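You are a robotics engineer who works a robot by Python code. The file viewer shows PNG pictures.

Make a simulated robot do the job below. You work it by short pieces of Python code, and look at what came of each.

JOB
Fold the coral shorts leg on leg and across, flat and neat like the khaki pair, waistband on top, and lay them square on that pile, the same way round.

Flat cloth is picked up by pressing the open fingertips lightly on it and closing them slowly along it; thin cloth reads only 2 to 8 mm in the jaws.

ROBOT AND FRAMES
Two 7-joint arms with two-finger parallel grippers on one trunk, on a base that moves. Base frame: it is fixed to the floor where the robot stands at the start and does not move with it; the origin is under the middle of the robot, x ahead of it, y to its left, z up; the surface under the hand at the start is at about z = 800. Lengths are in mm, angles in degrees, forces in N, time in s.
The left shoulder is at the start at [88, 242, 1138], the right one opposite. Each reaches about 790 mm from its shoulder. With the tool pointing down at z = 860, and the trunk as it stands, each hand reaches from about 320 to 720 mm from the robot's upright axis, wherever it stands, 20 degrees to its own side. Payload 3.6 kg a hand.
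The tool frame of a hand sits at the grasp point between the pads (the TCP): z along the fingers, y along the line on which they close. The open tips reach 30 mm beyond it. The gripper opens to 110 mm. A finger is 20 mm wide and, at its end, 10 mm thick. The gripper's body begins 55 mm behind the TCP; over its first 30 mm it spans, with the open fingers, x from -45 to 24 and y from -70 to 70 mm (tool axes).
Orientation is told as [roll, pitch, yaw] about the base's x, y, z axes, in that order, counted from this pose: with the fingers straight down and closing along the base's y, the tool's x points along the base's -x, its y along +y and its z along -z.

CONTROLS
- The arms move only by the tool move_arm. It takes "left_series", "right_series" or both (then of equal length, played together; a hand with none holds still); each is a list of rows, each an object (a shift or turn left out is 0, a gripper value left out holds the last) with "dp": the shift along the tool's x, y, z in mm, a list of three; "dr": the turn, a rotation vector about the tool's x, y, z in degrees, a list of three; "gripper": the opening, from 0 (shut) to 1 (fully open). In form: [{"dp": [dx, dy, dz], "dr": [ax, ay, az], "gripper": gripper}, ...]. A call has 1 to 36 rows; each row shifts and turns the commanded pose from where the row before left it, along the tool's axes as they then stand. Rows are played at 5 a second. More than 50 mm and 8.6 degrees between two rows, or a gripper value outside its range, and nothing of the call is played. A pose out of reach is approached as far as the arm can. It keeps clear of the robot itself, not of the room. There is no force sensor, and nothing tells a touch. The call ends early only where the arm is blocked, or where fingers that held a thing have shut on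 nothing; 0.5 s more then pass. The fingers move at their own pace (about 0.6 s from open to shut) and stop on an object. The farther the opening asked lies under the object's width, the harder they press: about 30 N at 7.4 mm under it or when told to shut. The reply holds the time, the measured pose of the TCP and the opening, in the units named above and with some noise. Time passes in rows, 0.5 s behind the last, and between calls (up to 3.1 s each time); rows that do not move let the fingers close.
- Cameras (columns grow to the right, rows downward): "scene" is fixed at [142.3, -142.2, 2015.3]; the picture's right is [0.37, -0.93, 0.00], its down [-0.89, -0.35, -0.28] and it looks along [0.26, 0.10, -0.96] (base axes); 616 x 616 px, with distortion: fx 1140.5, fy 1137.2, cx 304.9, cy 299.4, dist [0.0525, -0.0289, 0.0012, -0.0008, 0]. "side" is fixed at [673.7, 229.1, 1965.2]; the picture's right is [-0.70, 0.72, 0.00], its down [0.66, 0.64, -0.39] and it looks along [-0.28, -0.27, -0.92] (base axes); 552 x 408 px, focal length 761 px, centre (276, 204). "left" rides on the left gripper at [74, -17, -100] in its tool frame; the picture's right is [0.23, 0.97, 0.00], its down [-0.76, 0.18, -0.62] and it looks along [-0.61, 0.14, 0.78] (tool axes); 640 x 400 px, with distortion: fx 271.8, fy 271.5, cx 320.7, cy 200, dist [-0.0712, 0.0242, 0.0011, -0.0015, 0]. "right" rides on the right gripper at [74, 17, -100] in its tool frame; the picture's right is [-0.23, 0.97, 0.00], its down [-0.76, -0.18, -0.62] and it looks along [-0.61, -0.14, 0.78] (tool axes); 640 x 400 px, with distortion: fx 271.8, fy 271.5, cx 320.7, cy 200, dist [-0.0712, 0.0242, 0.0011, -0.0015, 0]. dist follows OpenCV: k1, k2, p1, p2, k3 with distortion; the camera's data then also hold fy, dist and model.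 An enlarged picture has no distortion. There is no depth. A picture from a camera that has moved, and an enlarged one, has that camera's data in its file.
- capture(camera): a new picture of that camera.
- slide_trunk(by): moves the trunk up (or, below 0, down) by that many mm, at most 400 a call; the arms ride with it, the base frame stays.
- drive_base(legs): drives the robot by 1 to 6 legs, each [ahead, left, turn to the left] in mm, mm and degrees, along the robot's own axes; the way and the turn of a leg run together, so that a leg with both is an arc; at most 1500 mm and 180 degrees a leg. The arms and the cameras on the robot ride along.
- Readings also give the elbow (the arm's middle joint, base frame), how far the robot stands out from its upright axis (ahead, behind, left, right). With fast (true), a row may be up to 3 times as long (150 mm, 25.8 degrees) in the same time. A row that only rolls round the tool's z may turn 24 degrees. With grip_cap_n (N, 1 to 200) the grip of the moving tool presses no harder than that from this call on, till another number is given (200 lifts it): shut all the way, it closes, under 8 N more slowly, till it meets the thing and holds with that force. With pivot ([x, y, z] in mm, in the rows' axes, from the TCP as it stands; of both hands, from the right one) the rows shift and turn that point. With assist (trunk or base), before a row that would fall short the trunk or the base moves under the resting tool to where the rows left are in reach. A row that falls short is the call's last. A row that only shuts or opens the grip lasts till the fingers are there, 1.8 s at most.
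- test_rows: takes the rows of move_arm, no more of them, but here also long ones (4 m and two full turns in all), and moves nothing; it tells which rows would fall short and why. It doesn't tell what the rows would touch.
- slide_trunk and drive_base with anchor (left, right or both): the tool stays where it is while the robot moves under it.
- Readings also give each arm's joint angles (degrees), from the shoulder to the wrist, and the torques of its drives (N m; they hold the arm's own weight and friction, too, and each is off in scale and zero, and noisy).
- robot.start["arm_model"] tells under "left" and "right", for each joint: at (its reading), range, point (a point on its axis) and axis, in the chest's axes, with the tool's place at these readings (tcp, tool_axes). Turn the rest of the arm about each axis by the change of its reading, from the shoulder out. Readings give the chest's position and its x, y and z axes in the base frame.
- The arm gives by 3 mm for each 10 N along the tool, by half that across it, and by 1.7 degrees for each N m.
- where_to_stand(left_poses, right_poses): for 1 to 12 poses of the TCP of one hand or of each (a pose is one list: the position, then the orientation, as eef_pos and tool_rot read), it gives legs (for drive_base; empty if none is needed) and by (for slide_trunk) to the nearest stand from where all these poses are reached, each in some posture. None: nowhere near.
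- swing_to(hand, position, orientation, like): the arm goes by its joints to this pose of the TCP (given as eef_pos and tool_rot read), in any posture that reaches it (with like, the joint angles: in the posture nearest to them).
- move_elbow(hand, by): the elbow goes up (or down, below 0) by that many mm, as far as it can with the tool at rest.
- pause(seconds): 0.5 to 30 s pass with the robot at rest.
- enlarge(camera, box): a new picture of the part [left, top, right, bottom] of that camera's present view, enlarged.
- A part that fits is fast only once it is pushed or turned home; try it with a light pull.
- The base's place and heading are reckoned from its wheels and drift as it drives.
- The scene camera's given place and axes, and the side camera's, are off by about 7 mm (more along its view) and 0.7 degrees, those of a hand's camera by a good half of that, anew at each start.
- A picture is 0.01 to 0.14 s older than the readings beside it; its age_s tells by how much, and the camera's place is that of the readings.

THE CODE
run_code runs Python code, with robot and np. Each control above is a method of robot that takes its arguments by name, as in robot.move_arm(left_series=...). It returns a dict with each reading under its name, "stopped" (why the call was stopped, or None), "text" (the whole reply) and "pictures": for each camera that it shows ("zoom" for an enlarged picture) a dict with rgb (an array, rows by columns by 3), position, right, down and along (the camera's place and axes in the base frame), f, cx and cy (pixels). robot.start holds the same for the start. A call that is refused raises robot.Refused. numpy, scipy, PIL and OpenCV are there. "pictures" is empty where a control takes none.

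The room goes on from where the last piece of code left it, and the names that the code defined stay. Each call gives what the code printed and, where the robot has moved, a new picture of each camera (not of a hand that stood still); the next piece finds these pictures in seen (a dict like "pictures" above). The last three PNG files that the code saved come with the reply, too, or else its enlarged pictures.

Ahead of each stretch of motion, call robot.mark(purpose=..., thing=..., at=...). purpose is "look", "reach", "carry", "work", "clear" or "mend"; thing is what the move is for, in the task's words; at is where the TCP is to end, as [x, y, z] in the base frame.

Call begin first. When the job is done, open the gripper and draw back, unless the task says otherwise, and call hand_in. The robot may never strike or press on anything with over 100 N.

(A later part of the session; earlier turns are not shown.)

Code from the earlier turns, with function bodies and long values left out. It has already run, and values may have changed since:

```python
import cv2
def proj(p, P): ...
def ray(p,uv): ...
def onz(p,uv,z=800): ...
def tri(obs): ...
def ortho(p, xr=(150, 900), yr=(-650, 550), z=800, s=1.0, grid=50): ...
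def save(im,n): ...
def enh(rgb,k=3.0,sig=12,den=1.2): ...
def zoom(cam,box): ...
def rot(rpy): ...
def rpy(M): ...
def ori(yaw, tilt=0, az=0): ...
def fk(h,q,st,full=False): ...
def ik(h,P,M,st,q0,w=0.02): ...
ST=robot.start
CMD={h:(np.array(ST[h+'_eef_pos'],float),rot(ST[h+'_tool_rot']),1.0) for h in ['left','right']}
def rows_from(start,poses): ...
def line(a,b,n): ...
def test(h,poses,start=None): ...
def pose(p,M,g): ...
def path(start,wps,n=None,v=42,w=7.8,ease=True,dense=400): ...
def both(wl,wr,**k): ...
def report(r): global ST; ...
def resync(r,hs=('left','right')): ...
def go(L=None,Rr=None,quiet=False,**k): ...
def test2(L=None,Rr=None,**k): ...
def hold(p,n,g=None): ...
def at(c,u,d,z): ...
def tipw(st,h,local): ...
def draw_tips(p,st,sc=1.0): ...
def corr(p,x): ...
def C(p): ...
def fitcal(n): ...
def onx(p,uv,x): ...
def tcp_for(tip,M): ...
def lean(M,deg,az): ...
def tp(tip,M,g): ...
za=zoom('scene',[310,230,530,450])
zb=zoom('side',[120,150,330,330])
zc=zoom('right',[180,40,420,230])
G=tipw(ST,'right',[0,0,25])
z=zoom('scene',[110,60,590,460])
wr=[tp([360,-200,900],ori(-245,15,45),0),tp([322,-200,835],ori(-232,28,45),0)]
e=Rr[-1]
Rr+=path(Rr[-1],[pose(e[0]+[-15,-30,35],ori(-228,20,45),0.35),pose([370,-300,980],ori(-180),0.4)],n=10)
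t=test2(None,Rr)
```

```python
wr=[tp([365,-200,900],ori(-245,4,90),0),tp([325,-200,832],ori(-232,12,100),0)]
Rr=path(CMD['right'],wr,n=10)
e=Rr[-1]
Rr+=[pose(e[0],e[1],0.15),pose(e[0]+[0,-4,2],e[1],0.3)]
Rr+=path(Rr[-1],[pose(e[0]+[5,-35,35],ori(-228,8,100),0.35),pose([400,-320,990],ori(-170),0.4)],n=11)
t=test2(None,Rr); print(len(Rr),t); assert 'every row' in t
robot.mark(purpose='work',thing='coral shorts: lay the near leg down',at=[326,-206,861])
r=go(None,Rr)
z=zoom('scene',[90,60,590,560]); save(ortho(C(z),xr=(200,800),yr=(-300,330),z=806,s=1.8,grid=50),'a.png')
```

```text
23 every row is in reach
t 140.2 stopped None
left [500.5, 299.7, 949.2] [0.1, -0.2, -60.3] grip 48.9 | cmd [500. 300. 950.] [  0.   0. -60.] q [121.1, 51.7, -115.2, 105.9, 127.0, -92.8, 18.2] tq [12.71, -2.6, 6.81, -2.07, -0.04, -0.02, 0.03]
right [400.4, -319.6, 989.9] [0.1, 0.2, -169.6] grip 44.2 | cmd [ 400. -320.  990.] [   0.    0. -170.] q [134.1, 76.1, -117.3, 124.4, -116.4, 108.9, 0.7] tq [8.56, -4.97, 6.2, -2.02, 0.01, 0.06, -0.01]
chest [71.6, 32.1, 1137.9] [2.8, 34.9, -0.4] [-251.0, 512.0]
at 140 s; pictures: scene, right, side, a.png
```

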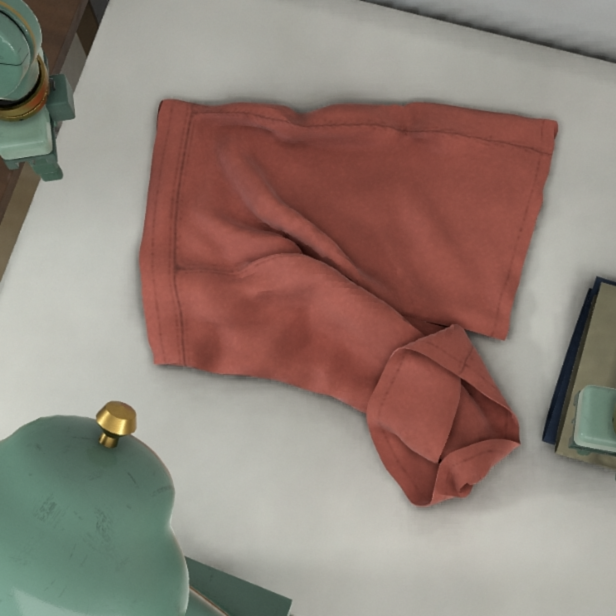

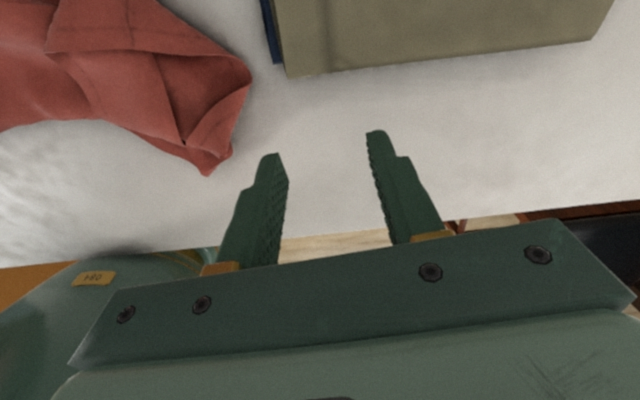

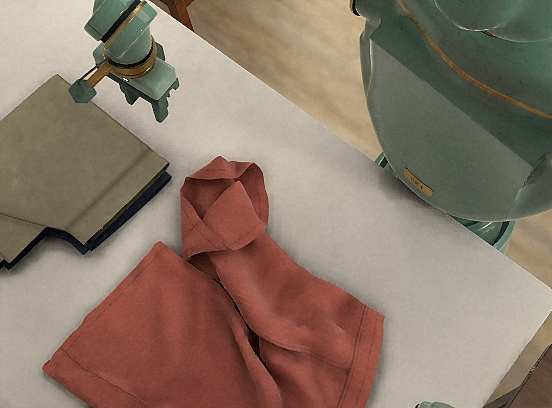

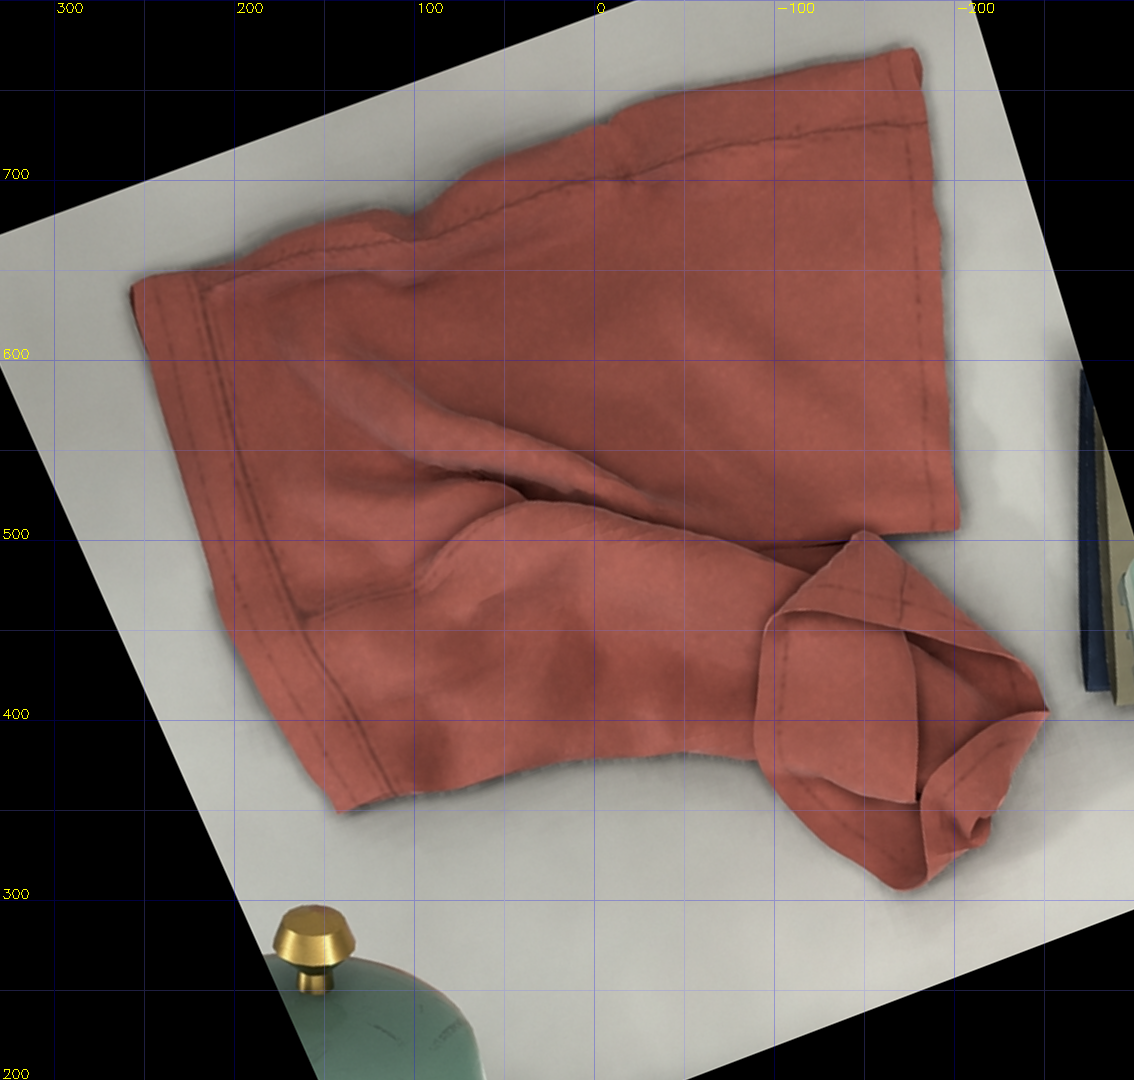

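```python
S12=dict(seen)
pl=robot.capture(camera='left')['pictures']['left']
print(proj(pl,[[350,142,805],[455,205,805],[640,257,805]]))
z1=zoom('left',[40,60,260,220]); z2=zoom('side',[330,290,410,390])
save(pl['rgb'],'a.png'); save(cv2.resize(enh(z1['rgb'],k=1.5,sig=10,den=0.8),None,fx=1.5,fy=1.5),'b.png'); save(cv2.resize(z2['rgb'],None,fx=1.5,fy=1.5),'c.png')
```

```text
[[ 90.73900857 112.33595488]
 [220.7407807  134.67634481]
 [383.44745091 203.4709989 ]]
at 140 s; pictures: a.png, b.png, c.png
```

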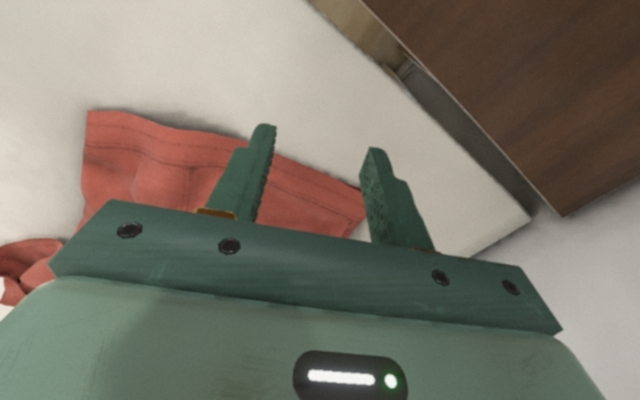

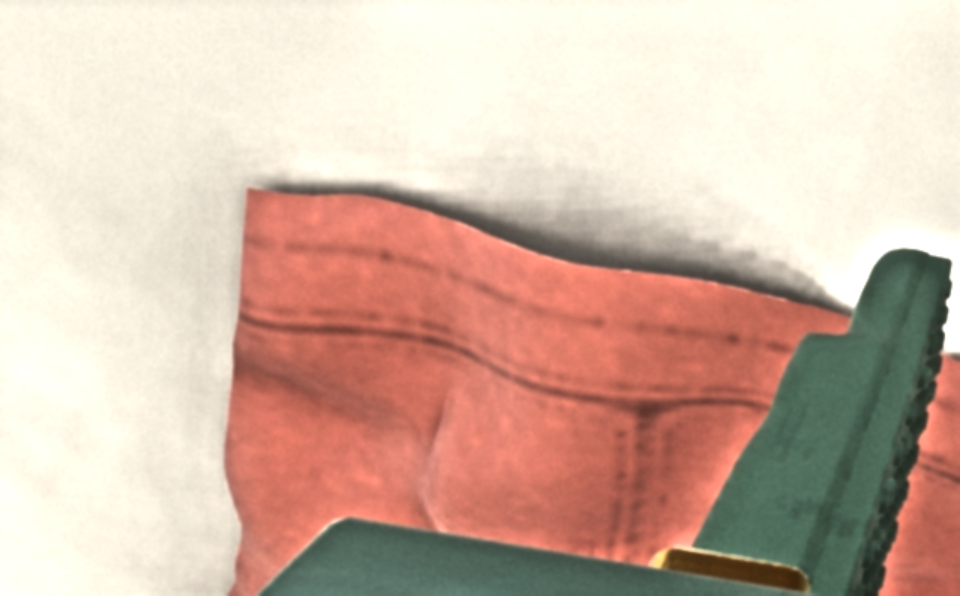

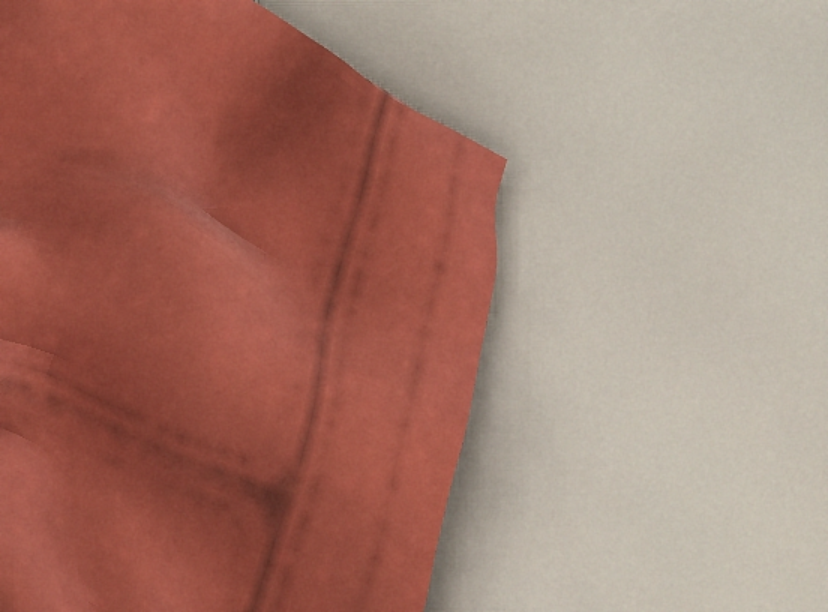

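```python
M=ori(-80)
L=path(CMD['left'],[pose([600,262,915],ori(-74),0.36),pose([636,244,880],M,0.34)],v=30)
t=test2(L,None); print(len(L),t); assert 'every row' in t
robot.mark(purpose='reach',thing='coral shorts: far waistband corner',at=[636,242,830])
r=go(L,None)
z=zoom('left',[200,20,460,220])
save(ortho(z,xr=(570,700),yr=(170,320),z=806,s=5,grid=10),'a.png'); save(z['rgb'],'b.png')
```

```text
7 every row is in reach
t 142.1 stopped None
left [636.3, 243.5, 878.1] [-0.4, 0.0, -80.1] grip 37.9 | cmd [636. 244. 880.] [  0.   0. -80.] q [101.6, 24.9, -105.4, 59.6, 126.0, -92.5, -18.5] tq [18.65, -0.18, 5.54, -1.56, -0.04, 0.07, 0.05]
right [400.3, -320.0, 989.9] [-0.1, 0.1, -169.9] grip 44.2 | cmd [ 400. -320.  990.] [   0.    0. -170.] q [134.0, 76.3, -117.2, 124.3, -116.2, 109.0, 0.7] tq [8.17, -5.4, 6.73, -1.91, 0.0, -0.03, 0.01]
chest [71.8, 32.1, 1137.9] [2.8, 34.9, -0.4] [-251.0, 512.0]
at 142 s; pictures: scene, left, side, a.png, b.png
```

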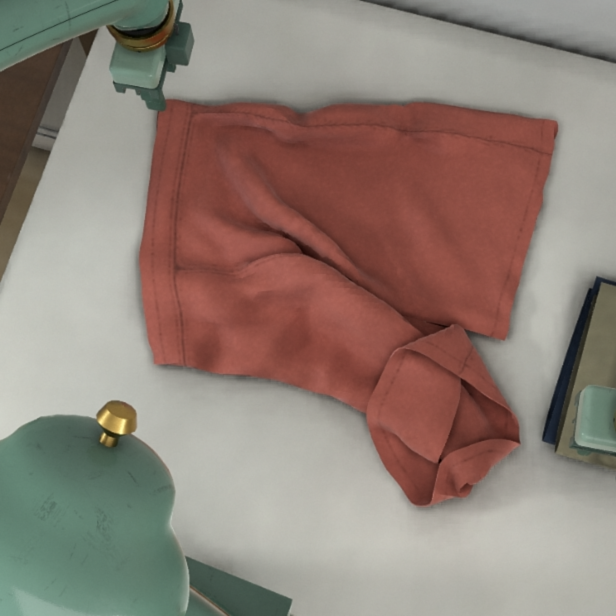

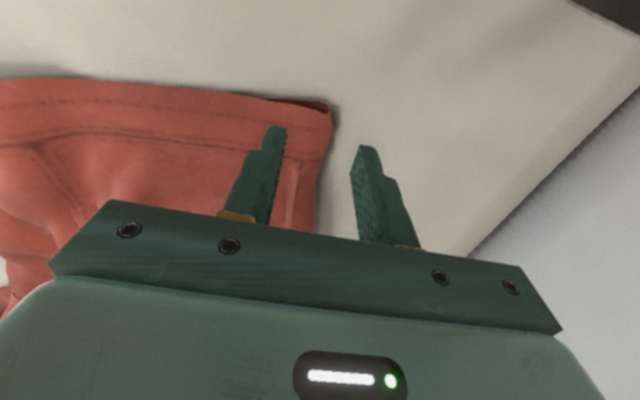

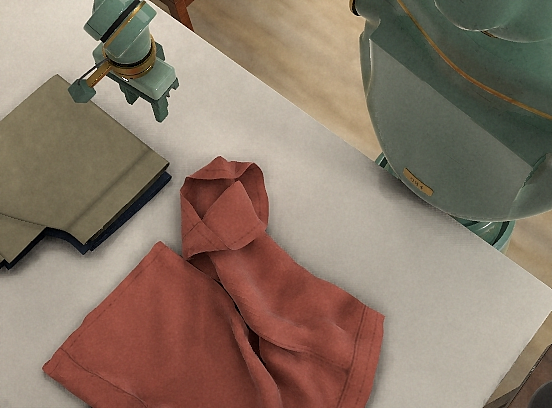

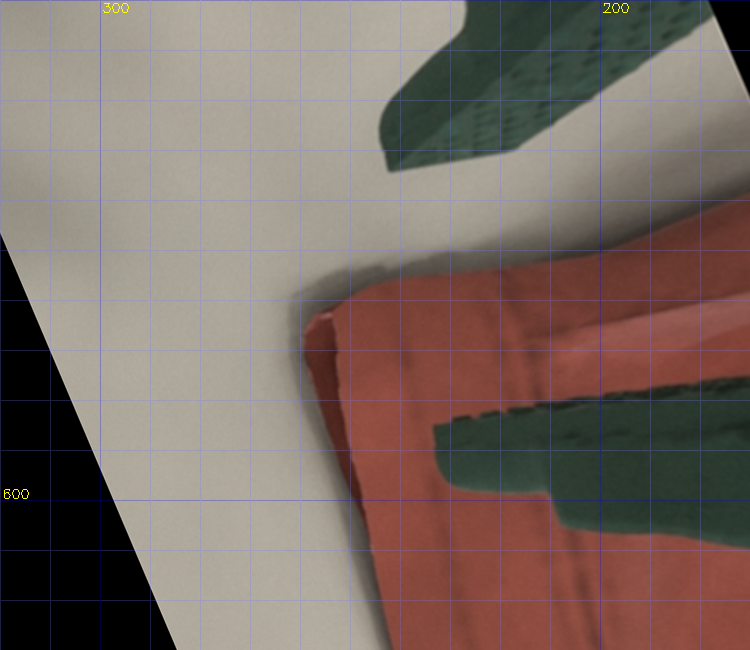

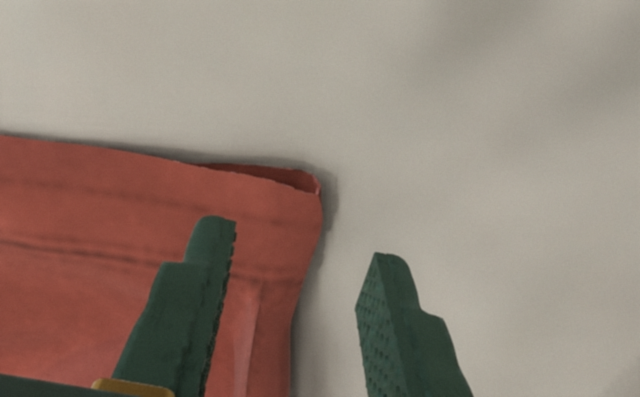

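```python
M=ori(-80)
L=path(CMD['left'],[pose([631.5,240.5,840],M,0.35)],v=16)
L+=line(L[-1],pose([631.5,240.5,830],M,0.35),2)
L+=[pose([631.5,240.5,830],M,g) for g in (0.35,0.29,0.23,0.17,0.11,0.05,0,0)]
r=go(L,None)
z=zoom('left',[230,60,430,220])
```

```text
t 150.4 stopped None
left [631.6, 239.4, 830.6] [0.0, -0.2, -80.0] grip 8.3 | cmd [631.5 240.5 830. ] [  0.   0. -80.] q [97.4, 23.8, -107.4, 58.6, 122.0, -85.4, -20.7] tq [15.95, -0.2, 4.4, -1.54, -0.04, -0.13, 0.03]
right [400.2, -319.5, 990.0] [-0.1, 0.1, -169.9] grip 44.2 | cmd [ 400. -320.  990.] [   0.    0. -170.] q [134.0, 76.1, -117.2, 124.3, -116.1, 109.0, 0.8] tq [8.92, -5.66, 6.82, -1.57, -0.06, -0.06, 0.04]
chest [71.5, 31.9, 1137.8] [2.8, 34.9, -0.4] [-251.0, 512.0]
at 150 s; pictures: scene, left, side, 175_zoom.png
```

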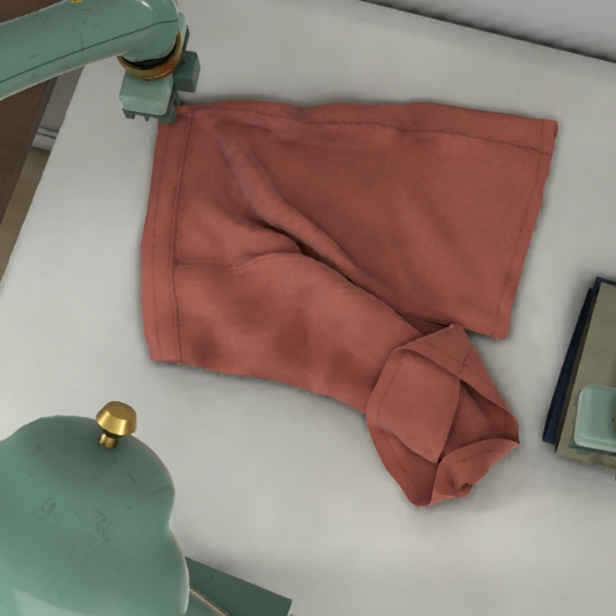

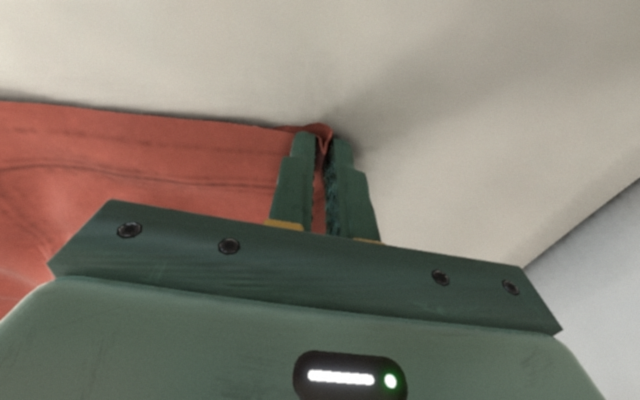

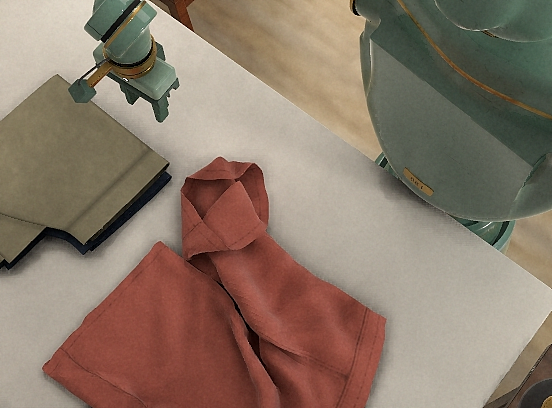

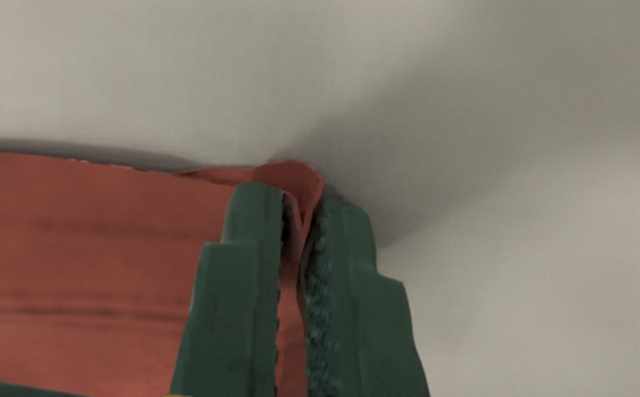

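```python
L,Rr=both([pose([620,232,890],ori(-65),0),pose([560,190,1020],ori(-15),0),pose([510,150,1150],ori(40),0)],
          [pose([395,-260,945],ori(-145,18,45),0.5),pose([395,-175,905],ori(-135,40,45),0.6)])
t=test2(L,Rr); print(len(L),t); assert 'every row' in t
robot.mark(purpose='work',thing='coral shorts: let hang from the waistband',at=[510,150,1400])
r=go(L,Rr)
r=robot.slide_trunk(by=250); report(r); resync(r); print(r['text'][-300:])
```

```text
16 right hand would fall short: row 16 (row 16: joint 4 at its end (1 is at the shoulder); short by 7.0 mm and 1.0 degrees; the last pose is in reach with the trunk moved by 50.0 mm; with assist the robot looks for a place from which the rows are in reach)
Traceback (most recent call last):
  File "code57", line 4, in <module>
    t=test2(L,Rr); print(len(L),t); assert 'every row' in t
                                           ^^^^^^^^^^^^^^^^
AssertionError
at 150 s; pictures: scene, side
```

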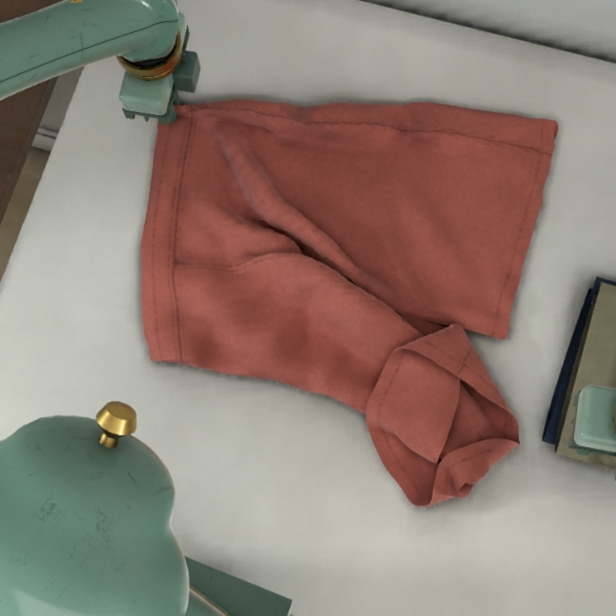

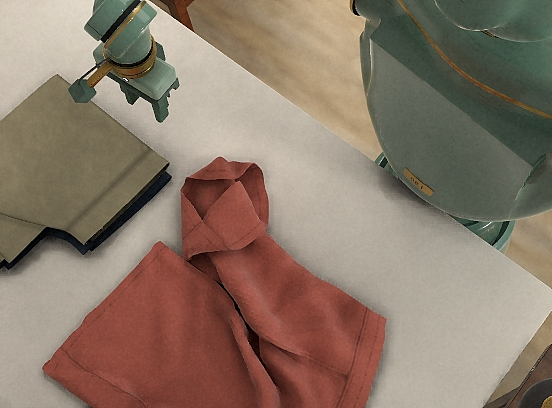

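```python
L,Rr=both([pose([620,232,890],ori(-65),0),pose([560,190,1020],ori(-15),0),pose([510,150,1150],ori(40),0)],
          [pose([405,-260,945],ori(-145,18,45),0.5),pose([415,-175,900],ori(-135,40,48),0.6)])
t=test2(L,Rr); print(len(L),t); assert 'every row' in t
robot.mark(purpose='work',thing='coral shorts: let hang from the waistband',at=[510,150,1400])
r=go(L,Rr)
r=robot.slide_trunk(by=250); report(r); resync(r); print(r['text'][-300:])
```

```text
16 every row is in reach
t 154.2 stopped None
left [510.1, 149.4, 1149.3] [0.0, 0.2, 39.9] grip 3.6 | cmd [ 510.  150. 1150.] [ 0.  0. 40.] q [144.2, 22.5, -115.5, 85.1, 163.8, -107.5, 127.5] tq [13.83, 0.28, 5.6, -4.91, -0.09, -0.01, 0.03]
right [414.2, -174.1, 899.7] [-2.6, 39.9, -135.6] grip 65.2 | cmd [ 415. -175.  900.] [  -2.5   39.9 -135.9] q [107.0, 75.0, -118.0, 139.2, -136.1, 43.2, 20.3] tq [8.38, -0.24, 5.63, 0.76, -0.2, -0.41, -0.07]
chest [71.9, 32.0, 1137.8] [2.8, 34.9, -0.4] [-251.0, 512.0]
t 158.0 stopped None
left [510.9, 149.4, 1398.3] [0.0, -0.1, 39.7] grip 3.6 | cmd [ 510.  150. 1150.] [ 0.  0. 40.] q [126.0, 16.7, -111.6, 67.0, 162.2, -115.4, 123.6] tq [17.34, 0.3, 5.71, -4.48, 0.05, -0.12, 0.11]
right [415.5, -174.7, 1148.8] [-2.4, 39.7, -135.5] grip 65.2 | cmd [ 415. -175.  900.] [  -2.5   39.9 -135.9] q [59.2, 68.2, -72.2, 126.5, -128.8, 55.6, -0.6] tq [10.38, 4.01, 6.6, 1.03, -0.21, -0.48, 0.03]
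chest [11.9, 32.5, 1387.6] [2.8, 34.9, -0.4] [-501.0, 262.0]
0.48, 0.03]
right_elbow: [151.9, -488.9, 1318.9]
trunk travel left (down, up): [-501.0, 262.0]
robot x, y, heading: [2.8, 34.9, -0.4]
stands out: [560.0, 290.0, 380.0, 590.0]
chest position: [11.9, 32.5, 1387.6]
chest axes: [[0.9996, -0.006, -0.0282], [0.006, 1.0, 0.0002], [0.0282, -0.0004, 0.9996]]
at 158 s; pictures: scene, right, left, side
```

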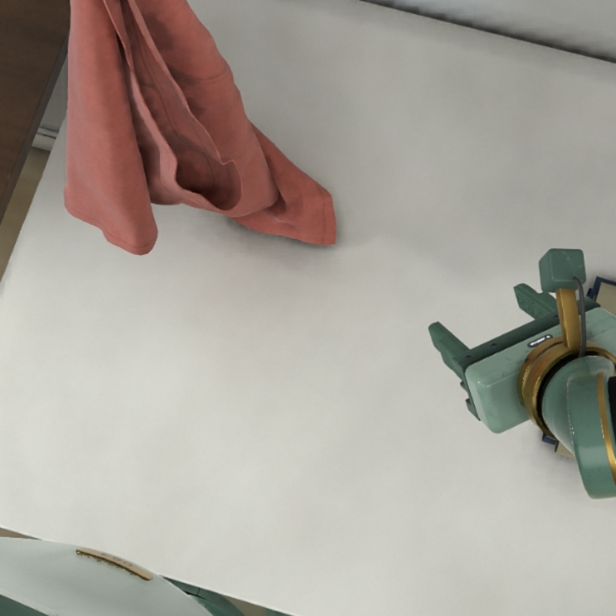

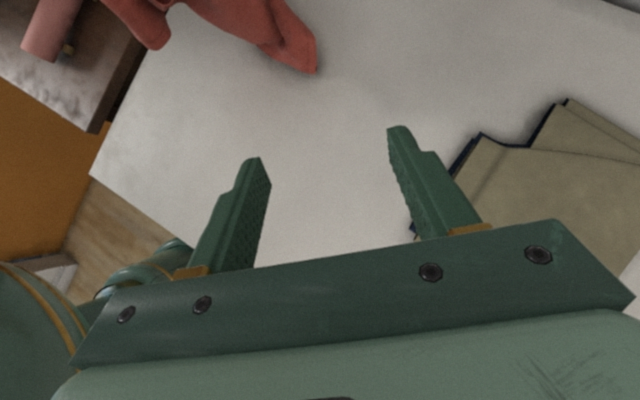

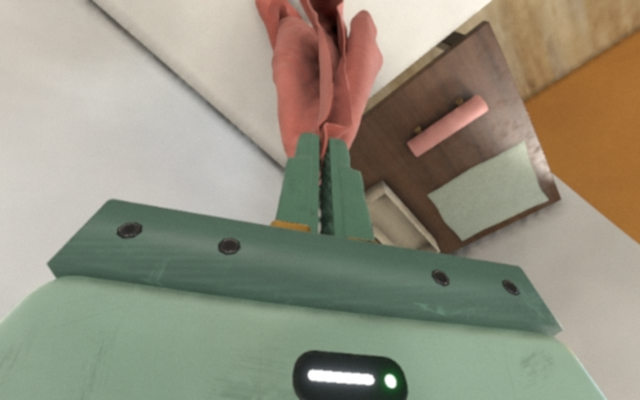

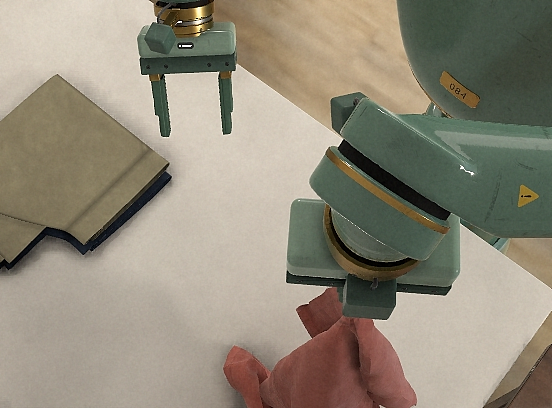

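```python
r=robot.pause(seconds=1.0)
za=zoom('scene',[110,70,300,260]); zb=zoom('side',[270,270,400,380]); zc=zoom('left',[240,0,400,120])
save(cv2.resize(enh(za['rgb'],k=1.5,sig=10,den=0.6),None,fx=1.5,fy=1.5),'a.png');save(cv2.resize(enh(zb['rgb'],k=1.5,sig=10,den=0.8),None,fx=1.5,fy=1.5),'b.png');save(cv2.resize(enh(zc['rgb'],k=1.5,sig=10,den=0.8),None,fx=1.5,fy=1.5),'c.png')
```

```text
at 164 s; pictures: scene, side, a.png, b.png, c.png
```

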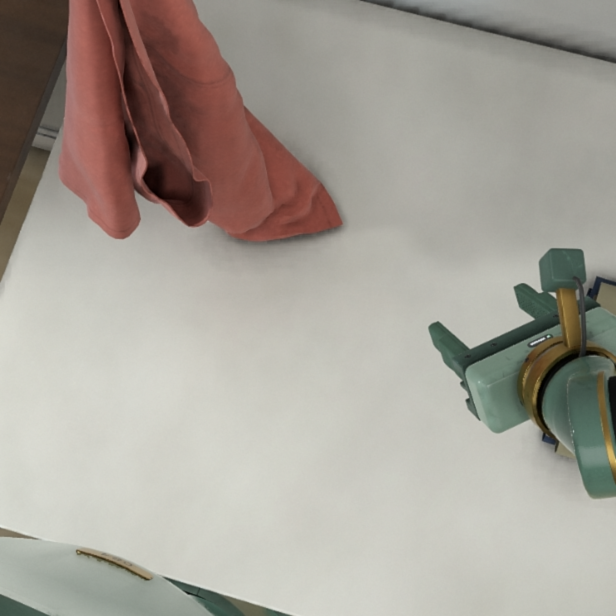

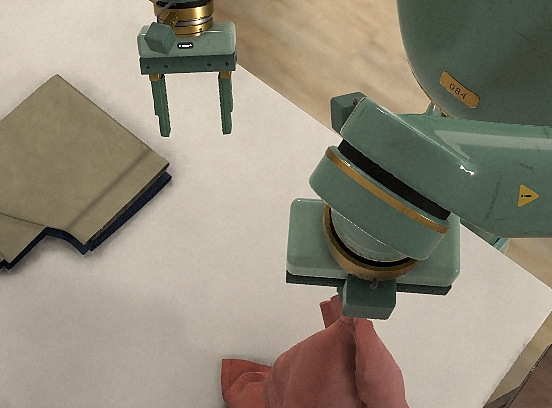

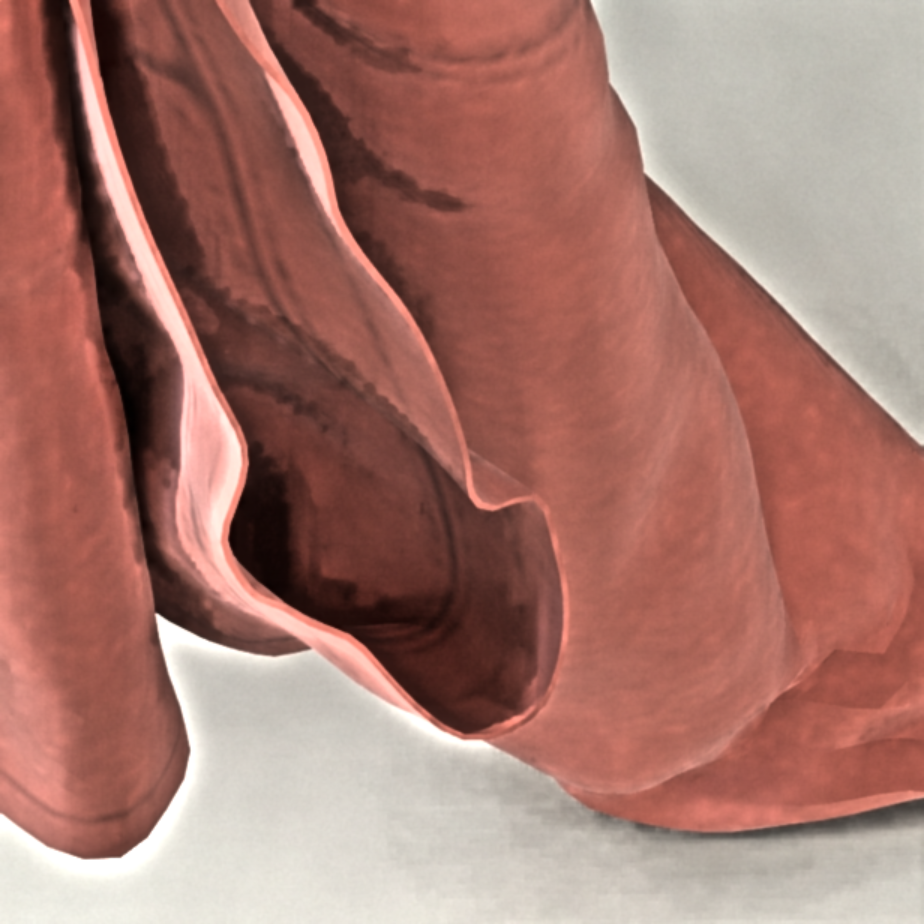

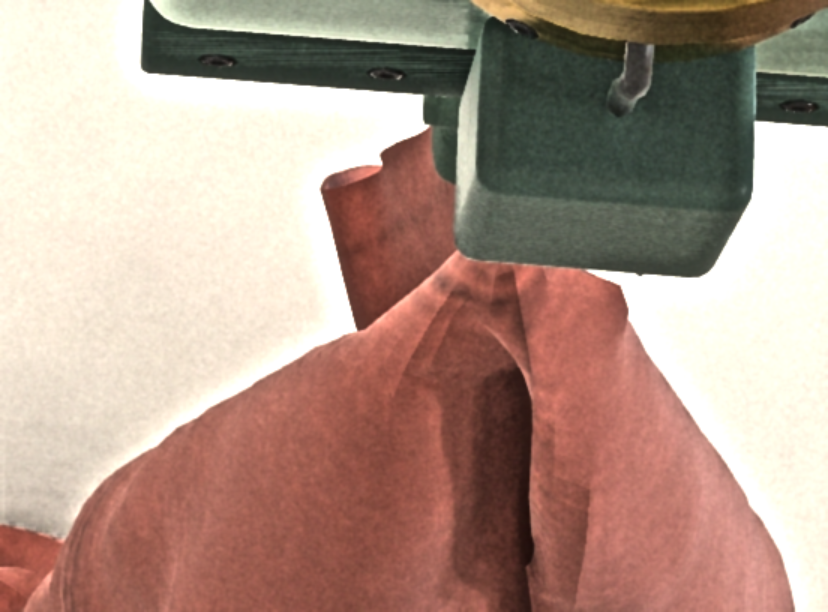

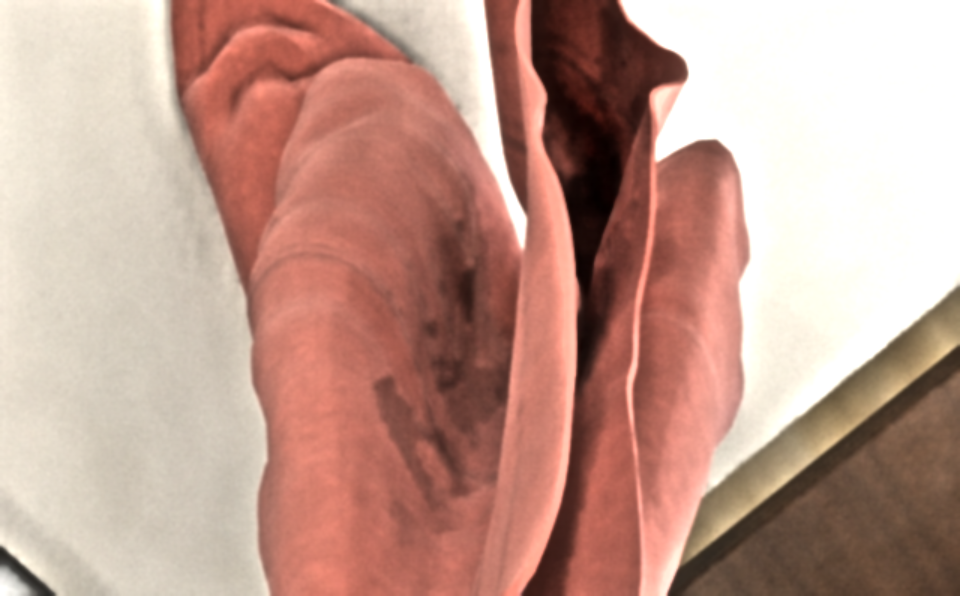

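```python
k1=tri([(C(za),(535/1.5,497/1.5)),(C(zb),(322/1.5,188/1.5))]); k2=tri([(C(za),(480/1.5,505/1.5)),(C(zb),(381/1.5,160/1.5))]); k3=tri([(C(za),(243/1.5,455/1.5)),(zc,(652/1.5,95/1.5))]);k4=tri([(C(za),(228/1.5,540/1.5)),(zc,(686/1.5,70/1.5))])
print(k1,k2,k3,k4)
for z in (960,980,1000,1020,1040): print(z,onz(C(za),[(465/1.5,737/1.5),(560/1.5,640/1.5),(410/1.5,635/1.5)],z).round(0).tolist())
save(np.zeros((8,8,3),np.uint8),'a.png')
```

```text
(array([ 475.2,   91.3, 1095. ]), array([3.4, 3.4])) (array([ 465.6,   97.3, 1107.5]), array([4.1, 4.1])) (array([ 449.5,  129.7, 1140.2]), array([3.1, 3.1])) (array([ 439.8,  131.8, 1123.2]), array([3.8, 3.8]))
960 [[472.0, 115.0, 960.0], [498.0, 105.0, 960.0], [489.0, 134.0, 960.0]]
980 [[466.0, 111.0, 980.0], [492.0, 101.0, 980.0], [482.0, 129.0, 980.0]]
1000 [[460.0, 106.0, 1000.0], [485.0, 96.0, 1000.0], [476.0, 124.0, 1000.0]]
1020 [[454.0, 101.0, 1020.0], [478.0, 91.0, 1020.0], [469.0, 119.0, 1020.0]]
1040 [[448.0, 96.0, 1040.0], [472.0, 87.0, 1040.0], [463.0, 114.0, 1040.0]]
at 164 s; pictures: a.png
```

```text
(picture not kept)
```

```python
Ma=ori(-130,64,50); d=Ma[:,2]; B=np.array([460,98,1030.])
Rr=path(CMD['right'],[pose([400,-75,1110],ori(-133,54,50),0.75),pose(B-125*d,Ma,0.85)],v=30)
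t=test2(None,Rr+line(Rr[-1],pose(B,Ma,0.8),4)); print(len(Rr),t); assert 'every row' in t
robot.mark(purpose='reach',thing='coral shorts: second waistband corner',at=[460,98,1030])
r=go(None,Rr)
za=zoom('scene',[110,70,300,260]); zc=zoom('right',[180,0,460,200]); zb=zoom('side',[270,270,400,380])
save(cv2.resize(enh(za['rgb'],k=1.5,sig=10,den=0.6),None,fx=1.5,fy=1.5),'a.png');save(cv2.resize(enh(zc['rgb'],k=1.5,sig=10,den=0.8),None,fx=1.5,fy=1.5),'c.png')
```

```text
8 right hand would fall short: row 7, 8, 9, 11 (row 7: joint 5 at its end (1 is at the shoulder); short by 22.0 mm and 2.0 degrees; another posture of the arm reaches the last pose; with assist the robot looks for a place from which the rows are in reach)
Traceback (most recent call last):
  File "code61", line 4, in <module>
    t=test2(None,Rr+line(Rr[-1],pose(B,Ma,0.8),4)); print(len(Rr),t); assert 'every row' in t
                                                                             ^^^^^^^^^^^^^^^^
AssertionError
at 164 s; pictures: scene, side
```

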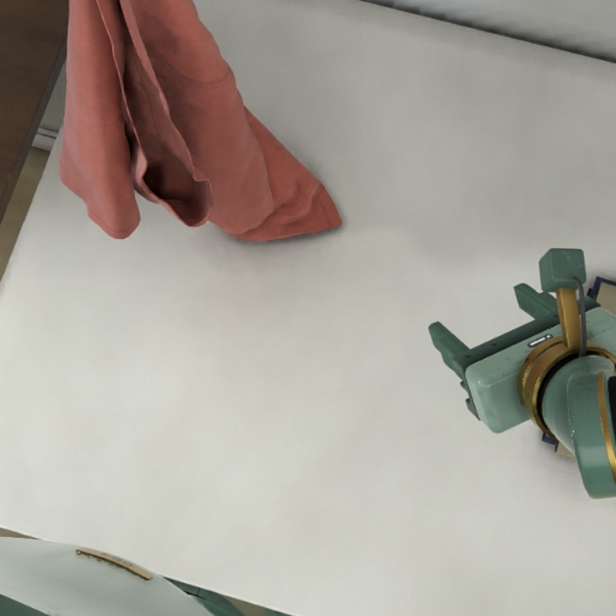

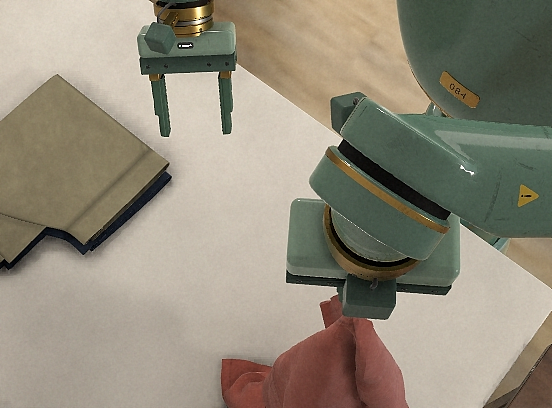

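```python
for az in (40,50,60):
  for tl in (40,48,56):
    Ma=ori(az-180,tl,az); d=Ma[:,2]
    Rr=path(CMD['right'],[pose(B-125*d,Ma,0.85)],v=30)
    print(az,tl,test2(None,Rr+line(Rr[-1],pose(B,Ma,0.8),4))[:150])
```

```text
40 40 every row is in reach
40 48 right hand would fall short: row 5, 6, 7, 8, 9, 10, 11 (row 5: joint 5 at its end (1 is at the shoulder); short by 17.0 mm and 1.0 degrees; another po
40 56 right hand would fall short: row 5, 6, 7, 8, 9, 10, 11, 12 (row 5: joint 5 at its end (1 is at the shoulder); short by 32.0 mm and 3.0 degrees; anothe
50 40 every row is in reach
50 48 right hand would fall short: row 7, 8, 9 (row 7: joint 5 at its end (1 is at the shoulder); short by 19.0 mm and 1.0 degrees; another posture of the a
50 56 right hand would fall short: row 6, 7, 8, 9, 10 (row 6: joint 5 at its end (1 is at the shoulder); short by 17.0 mm and 1.0 degrees; another posture o
60 40 every row is in reach
60 48 every row is in reach
60 56 every row is in reach
at 164 s; pictures: scene, side
```

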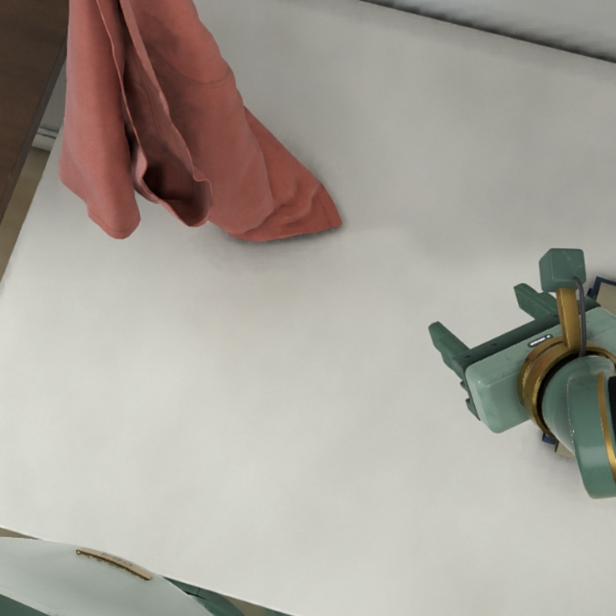

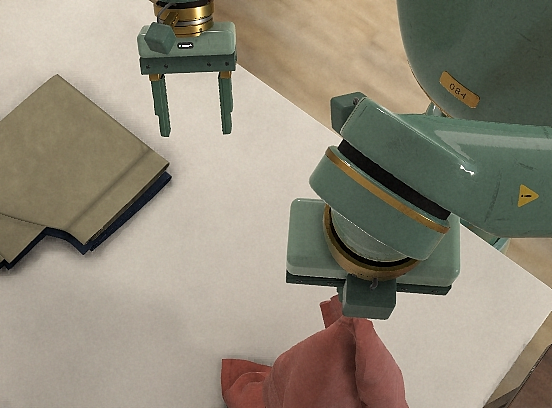

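```python
Ma=ori(-120,56,60); d=Ma[:,2]
Rr=path(CMD['right'],[pose(B-125*d,Ma,0.85)],v=30)
robot.mark(purpose='reach',thing='coral shorts: second waistband corner',at=[460,98,1030])
r=go(None,Rr)
za=zoom('scene',[110,70,300,260]); zc=zoom('right',[180,0,460,200]); zb=zoom('side',[270,270,400,380])
save(cv2.resize(enh(za['rgb'],k=1.5,sig=10,den=0.6),None,fx=1.5,fy=1.5),'a.png');save(cv2.resize(enh(zc['rgb'],k=1.5,sig=10,den=0.8),None,fx=1.5,fy=1.5),'c.png')
```

```text
t 166.3 stopped None
left [510.5, 149.6, 1399.0] [0.0, -0.1, 39.7] grip 3.6 | cmd [ 510.9  149.4 1398.3] [ 0.  -0.1 39.7] q [126.1, 16.7, -111.6, 66.9, 162.3, -115.5, 123.6] tq [16.8, 0.5, 5.65, -4.39, -0.05, -0.01, 0.05]
right [407.8, 8.9, 1101.8] [-0.1, 56.1, -120.1] grip 94.4 | cmd [ 408.2    8.3 1099.9] [   0.   56. -120.] q [47.7, 41.2, -74.8, 118.4, -153.1, 43.2, 8.9] tq [11.78, 2.14, 5.97, 3.31, -0.21, -0.55, -0.02]
chest [11.4, 32.7, 1387.5] [2.8, 34.9, -0.4] [-501.0, 262.0]
at 166 s; pictures: scene, right, side, a.png, c.png
```

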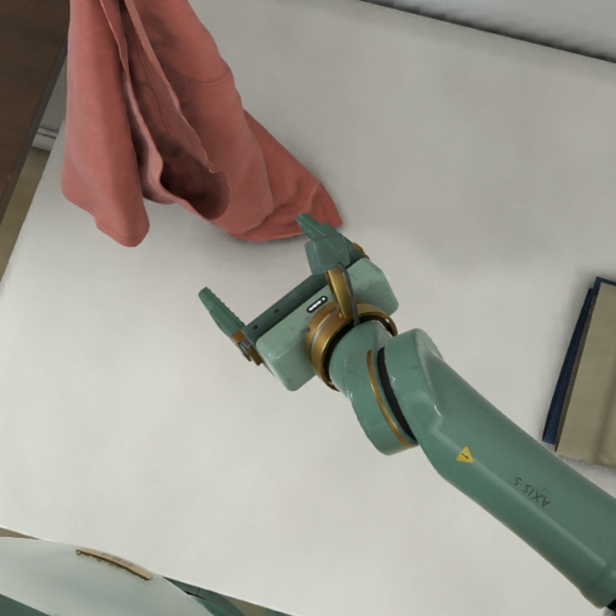

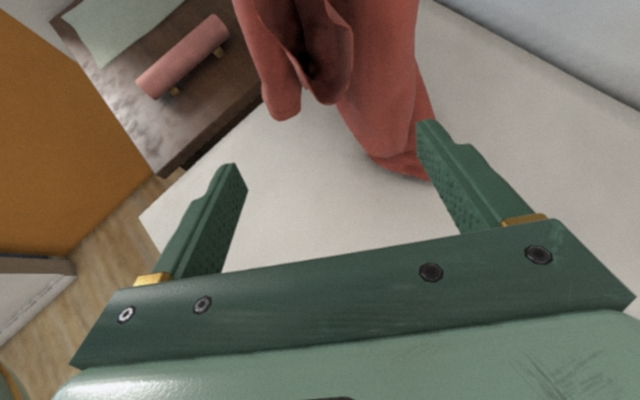

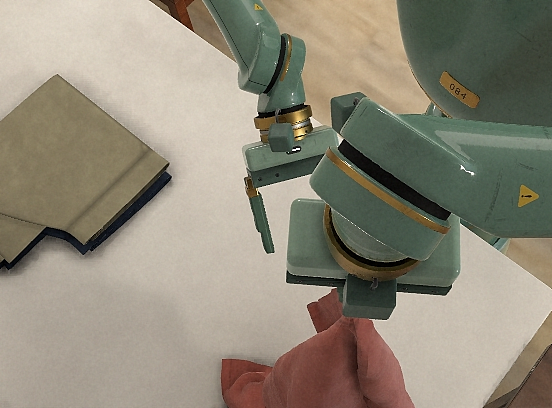

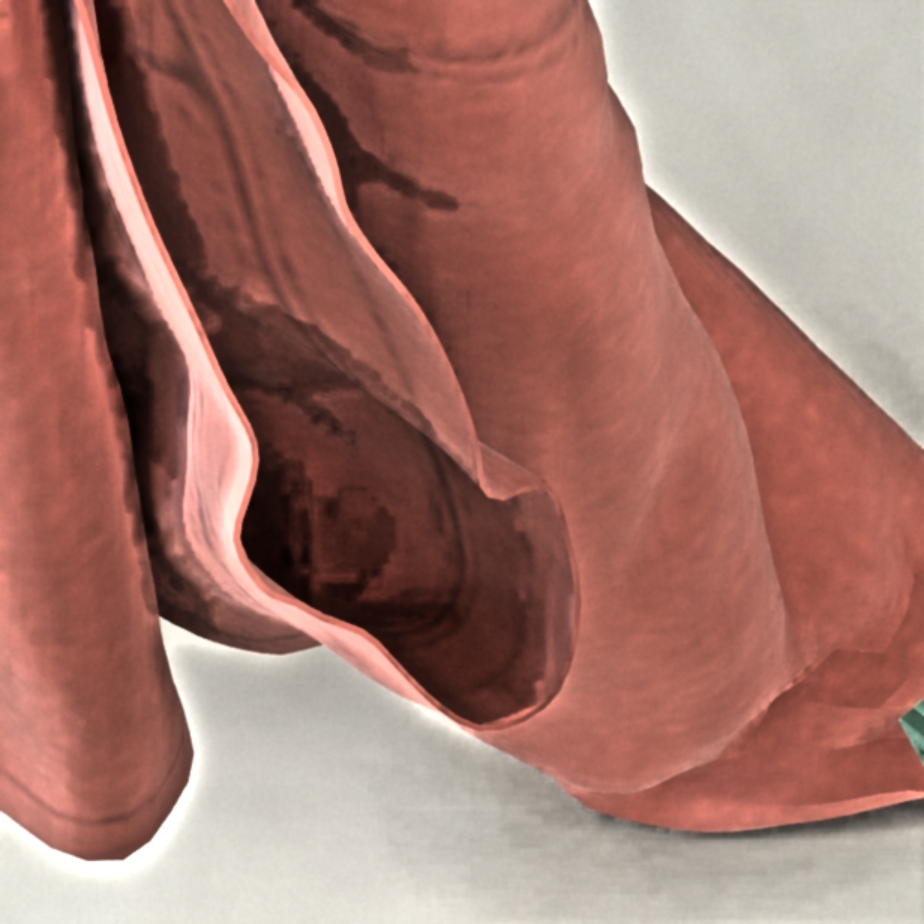

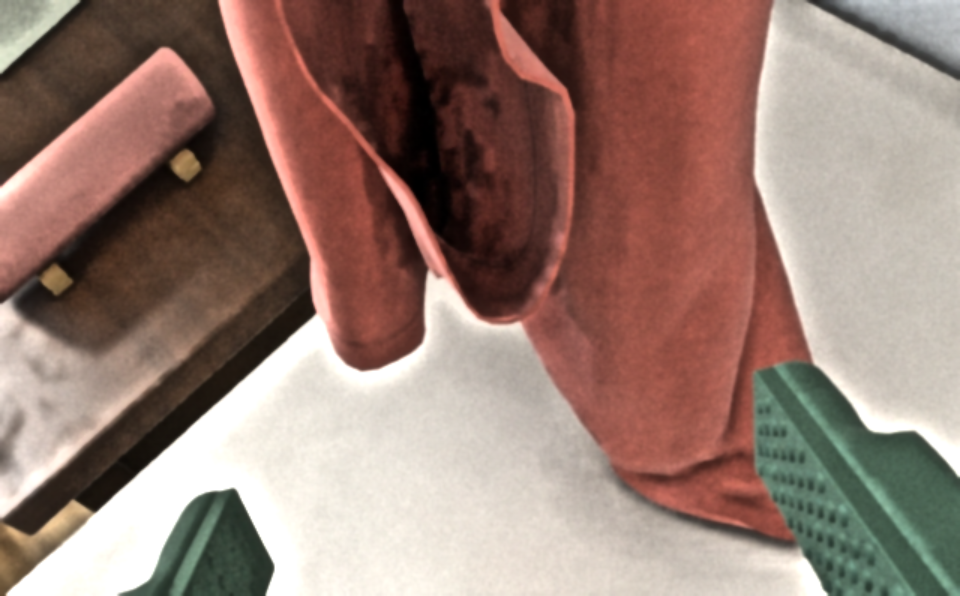

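```python
def loc(h,P): return (rot(ST[h+'_tool_rot']).T@(np.array(P)-np.array(ST[h+'_eef_pos']))).round(1)
for nm,a,c in [('bottomL',(475,728),(478,318)),('bottomR',(540,712),(520,320)),('kink',(550,487),(566,92)),('kink2',(495,497),(522,78)),('left',(360,630),(395,180)),('deep',(420,635),(480,262))]:
    P,e=tri([(C(za),(a[0]/1.5,a[1]/1.5)),(zc,(c[0]/1.5,c[1]/1.5))]); print(nm,P,e,loc('right',P))
```

```text
bottomL [ 454.9   96.8 1033.9] [2.9 2.9] [ -0.8  -3.1 120.6]
bottomR [ 461.5   85.5 1037.1] [3.3 3.3] [ -1.7   8.2 113.4]
kink [ 483.7   86.  1093.1] [3.3 3.3] [51.2 27.2 91.8]
kink2 [ 478.2   94.1 1095.1] [3.7 3.7] [55.2 18.3 94.2]
left [ 451.9  113.3 1075.1] [2.6 2.6] [ 40.6 -14.  108.2]
deep [ 468.6  114.  1031.5] [2.2 2.2] [9.4e+00 1.0e-01 1.4e+02]
at 166 s; pictures: none, as the robot has not moved
```

```python
r0=CMD['right']; tgt=r0[0]+r0[1]@np.array([9,3,114.])
Rr=path(r0,[pose(tgt,r0[1],0.62)],v=26)
Rr+=[pose(tgt,r0[1],g) for g in (0.45,0.28,0.12,0,0)]
t=test2(None,Rr); print(len(Rr),t); assert 'every row' in t
r=go(None,Rr)
zc=zoom('right',[200,40,440,220])
```

```text
11 every row is in reach
t 179.2 stopped None
left [510.6, 149.7, 1399.0] [0.0, -0.1, 39.7] grip 3.6 | cmd [ 510.9  149.4 1398.3] [ 0.  -0.1 39.7] q [126.1, 16.7, -111.6, 66.9, 162.3, -115.5, 123.6] tq [16.76, 0.17, 5.5, -4.57, -0.03, 0.0, 0.08]
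right [460.4, 93.6, 1045.8] [0.1, 56.4, -119.9] grip 3.6 | cmd [ 460.6   93.  1043.6] [   0.   56. -120.] q [48.3, 21.9, -77.6, 93.4, -151.9, 36.3, 5.8] tq [13.21, -1.8, 5.95, 3.38, -0.13, -0.63, -0.01]
chest [11.5, 32.8, 1387.3] [2.8, 34.9, -0.4] [-501.0, 262.0]
at 179 s; pictures: scene, right, side, 207_zoom.png
```

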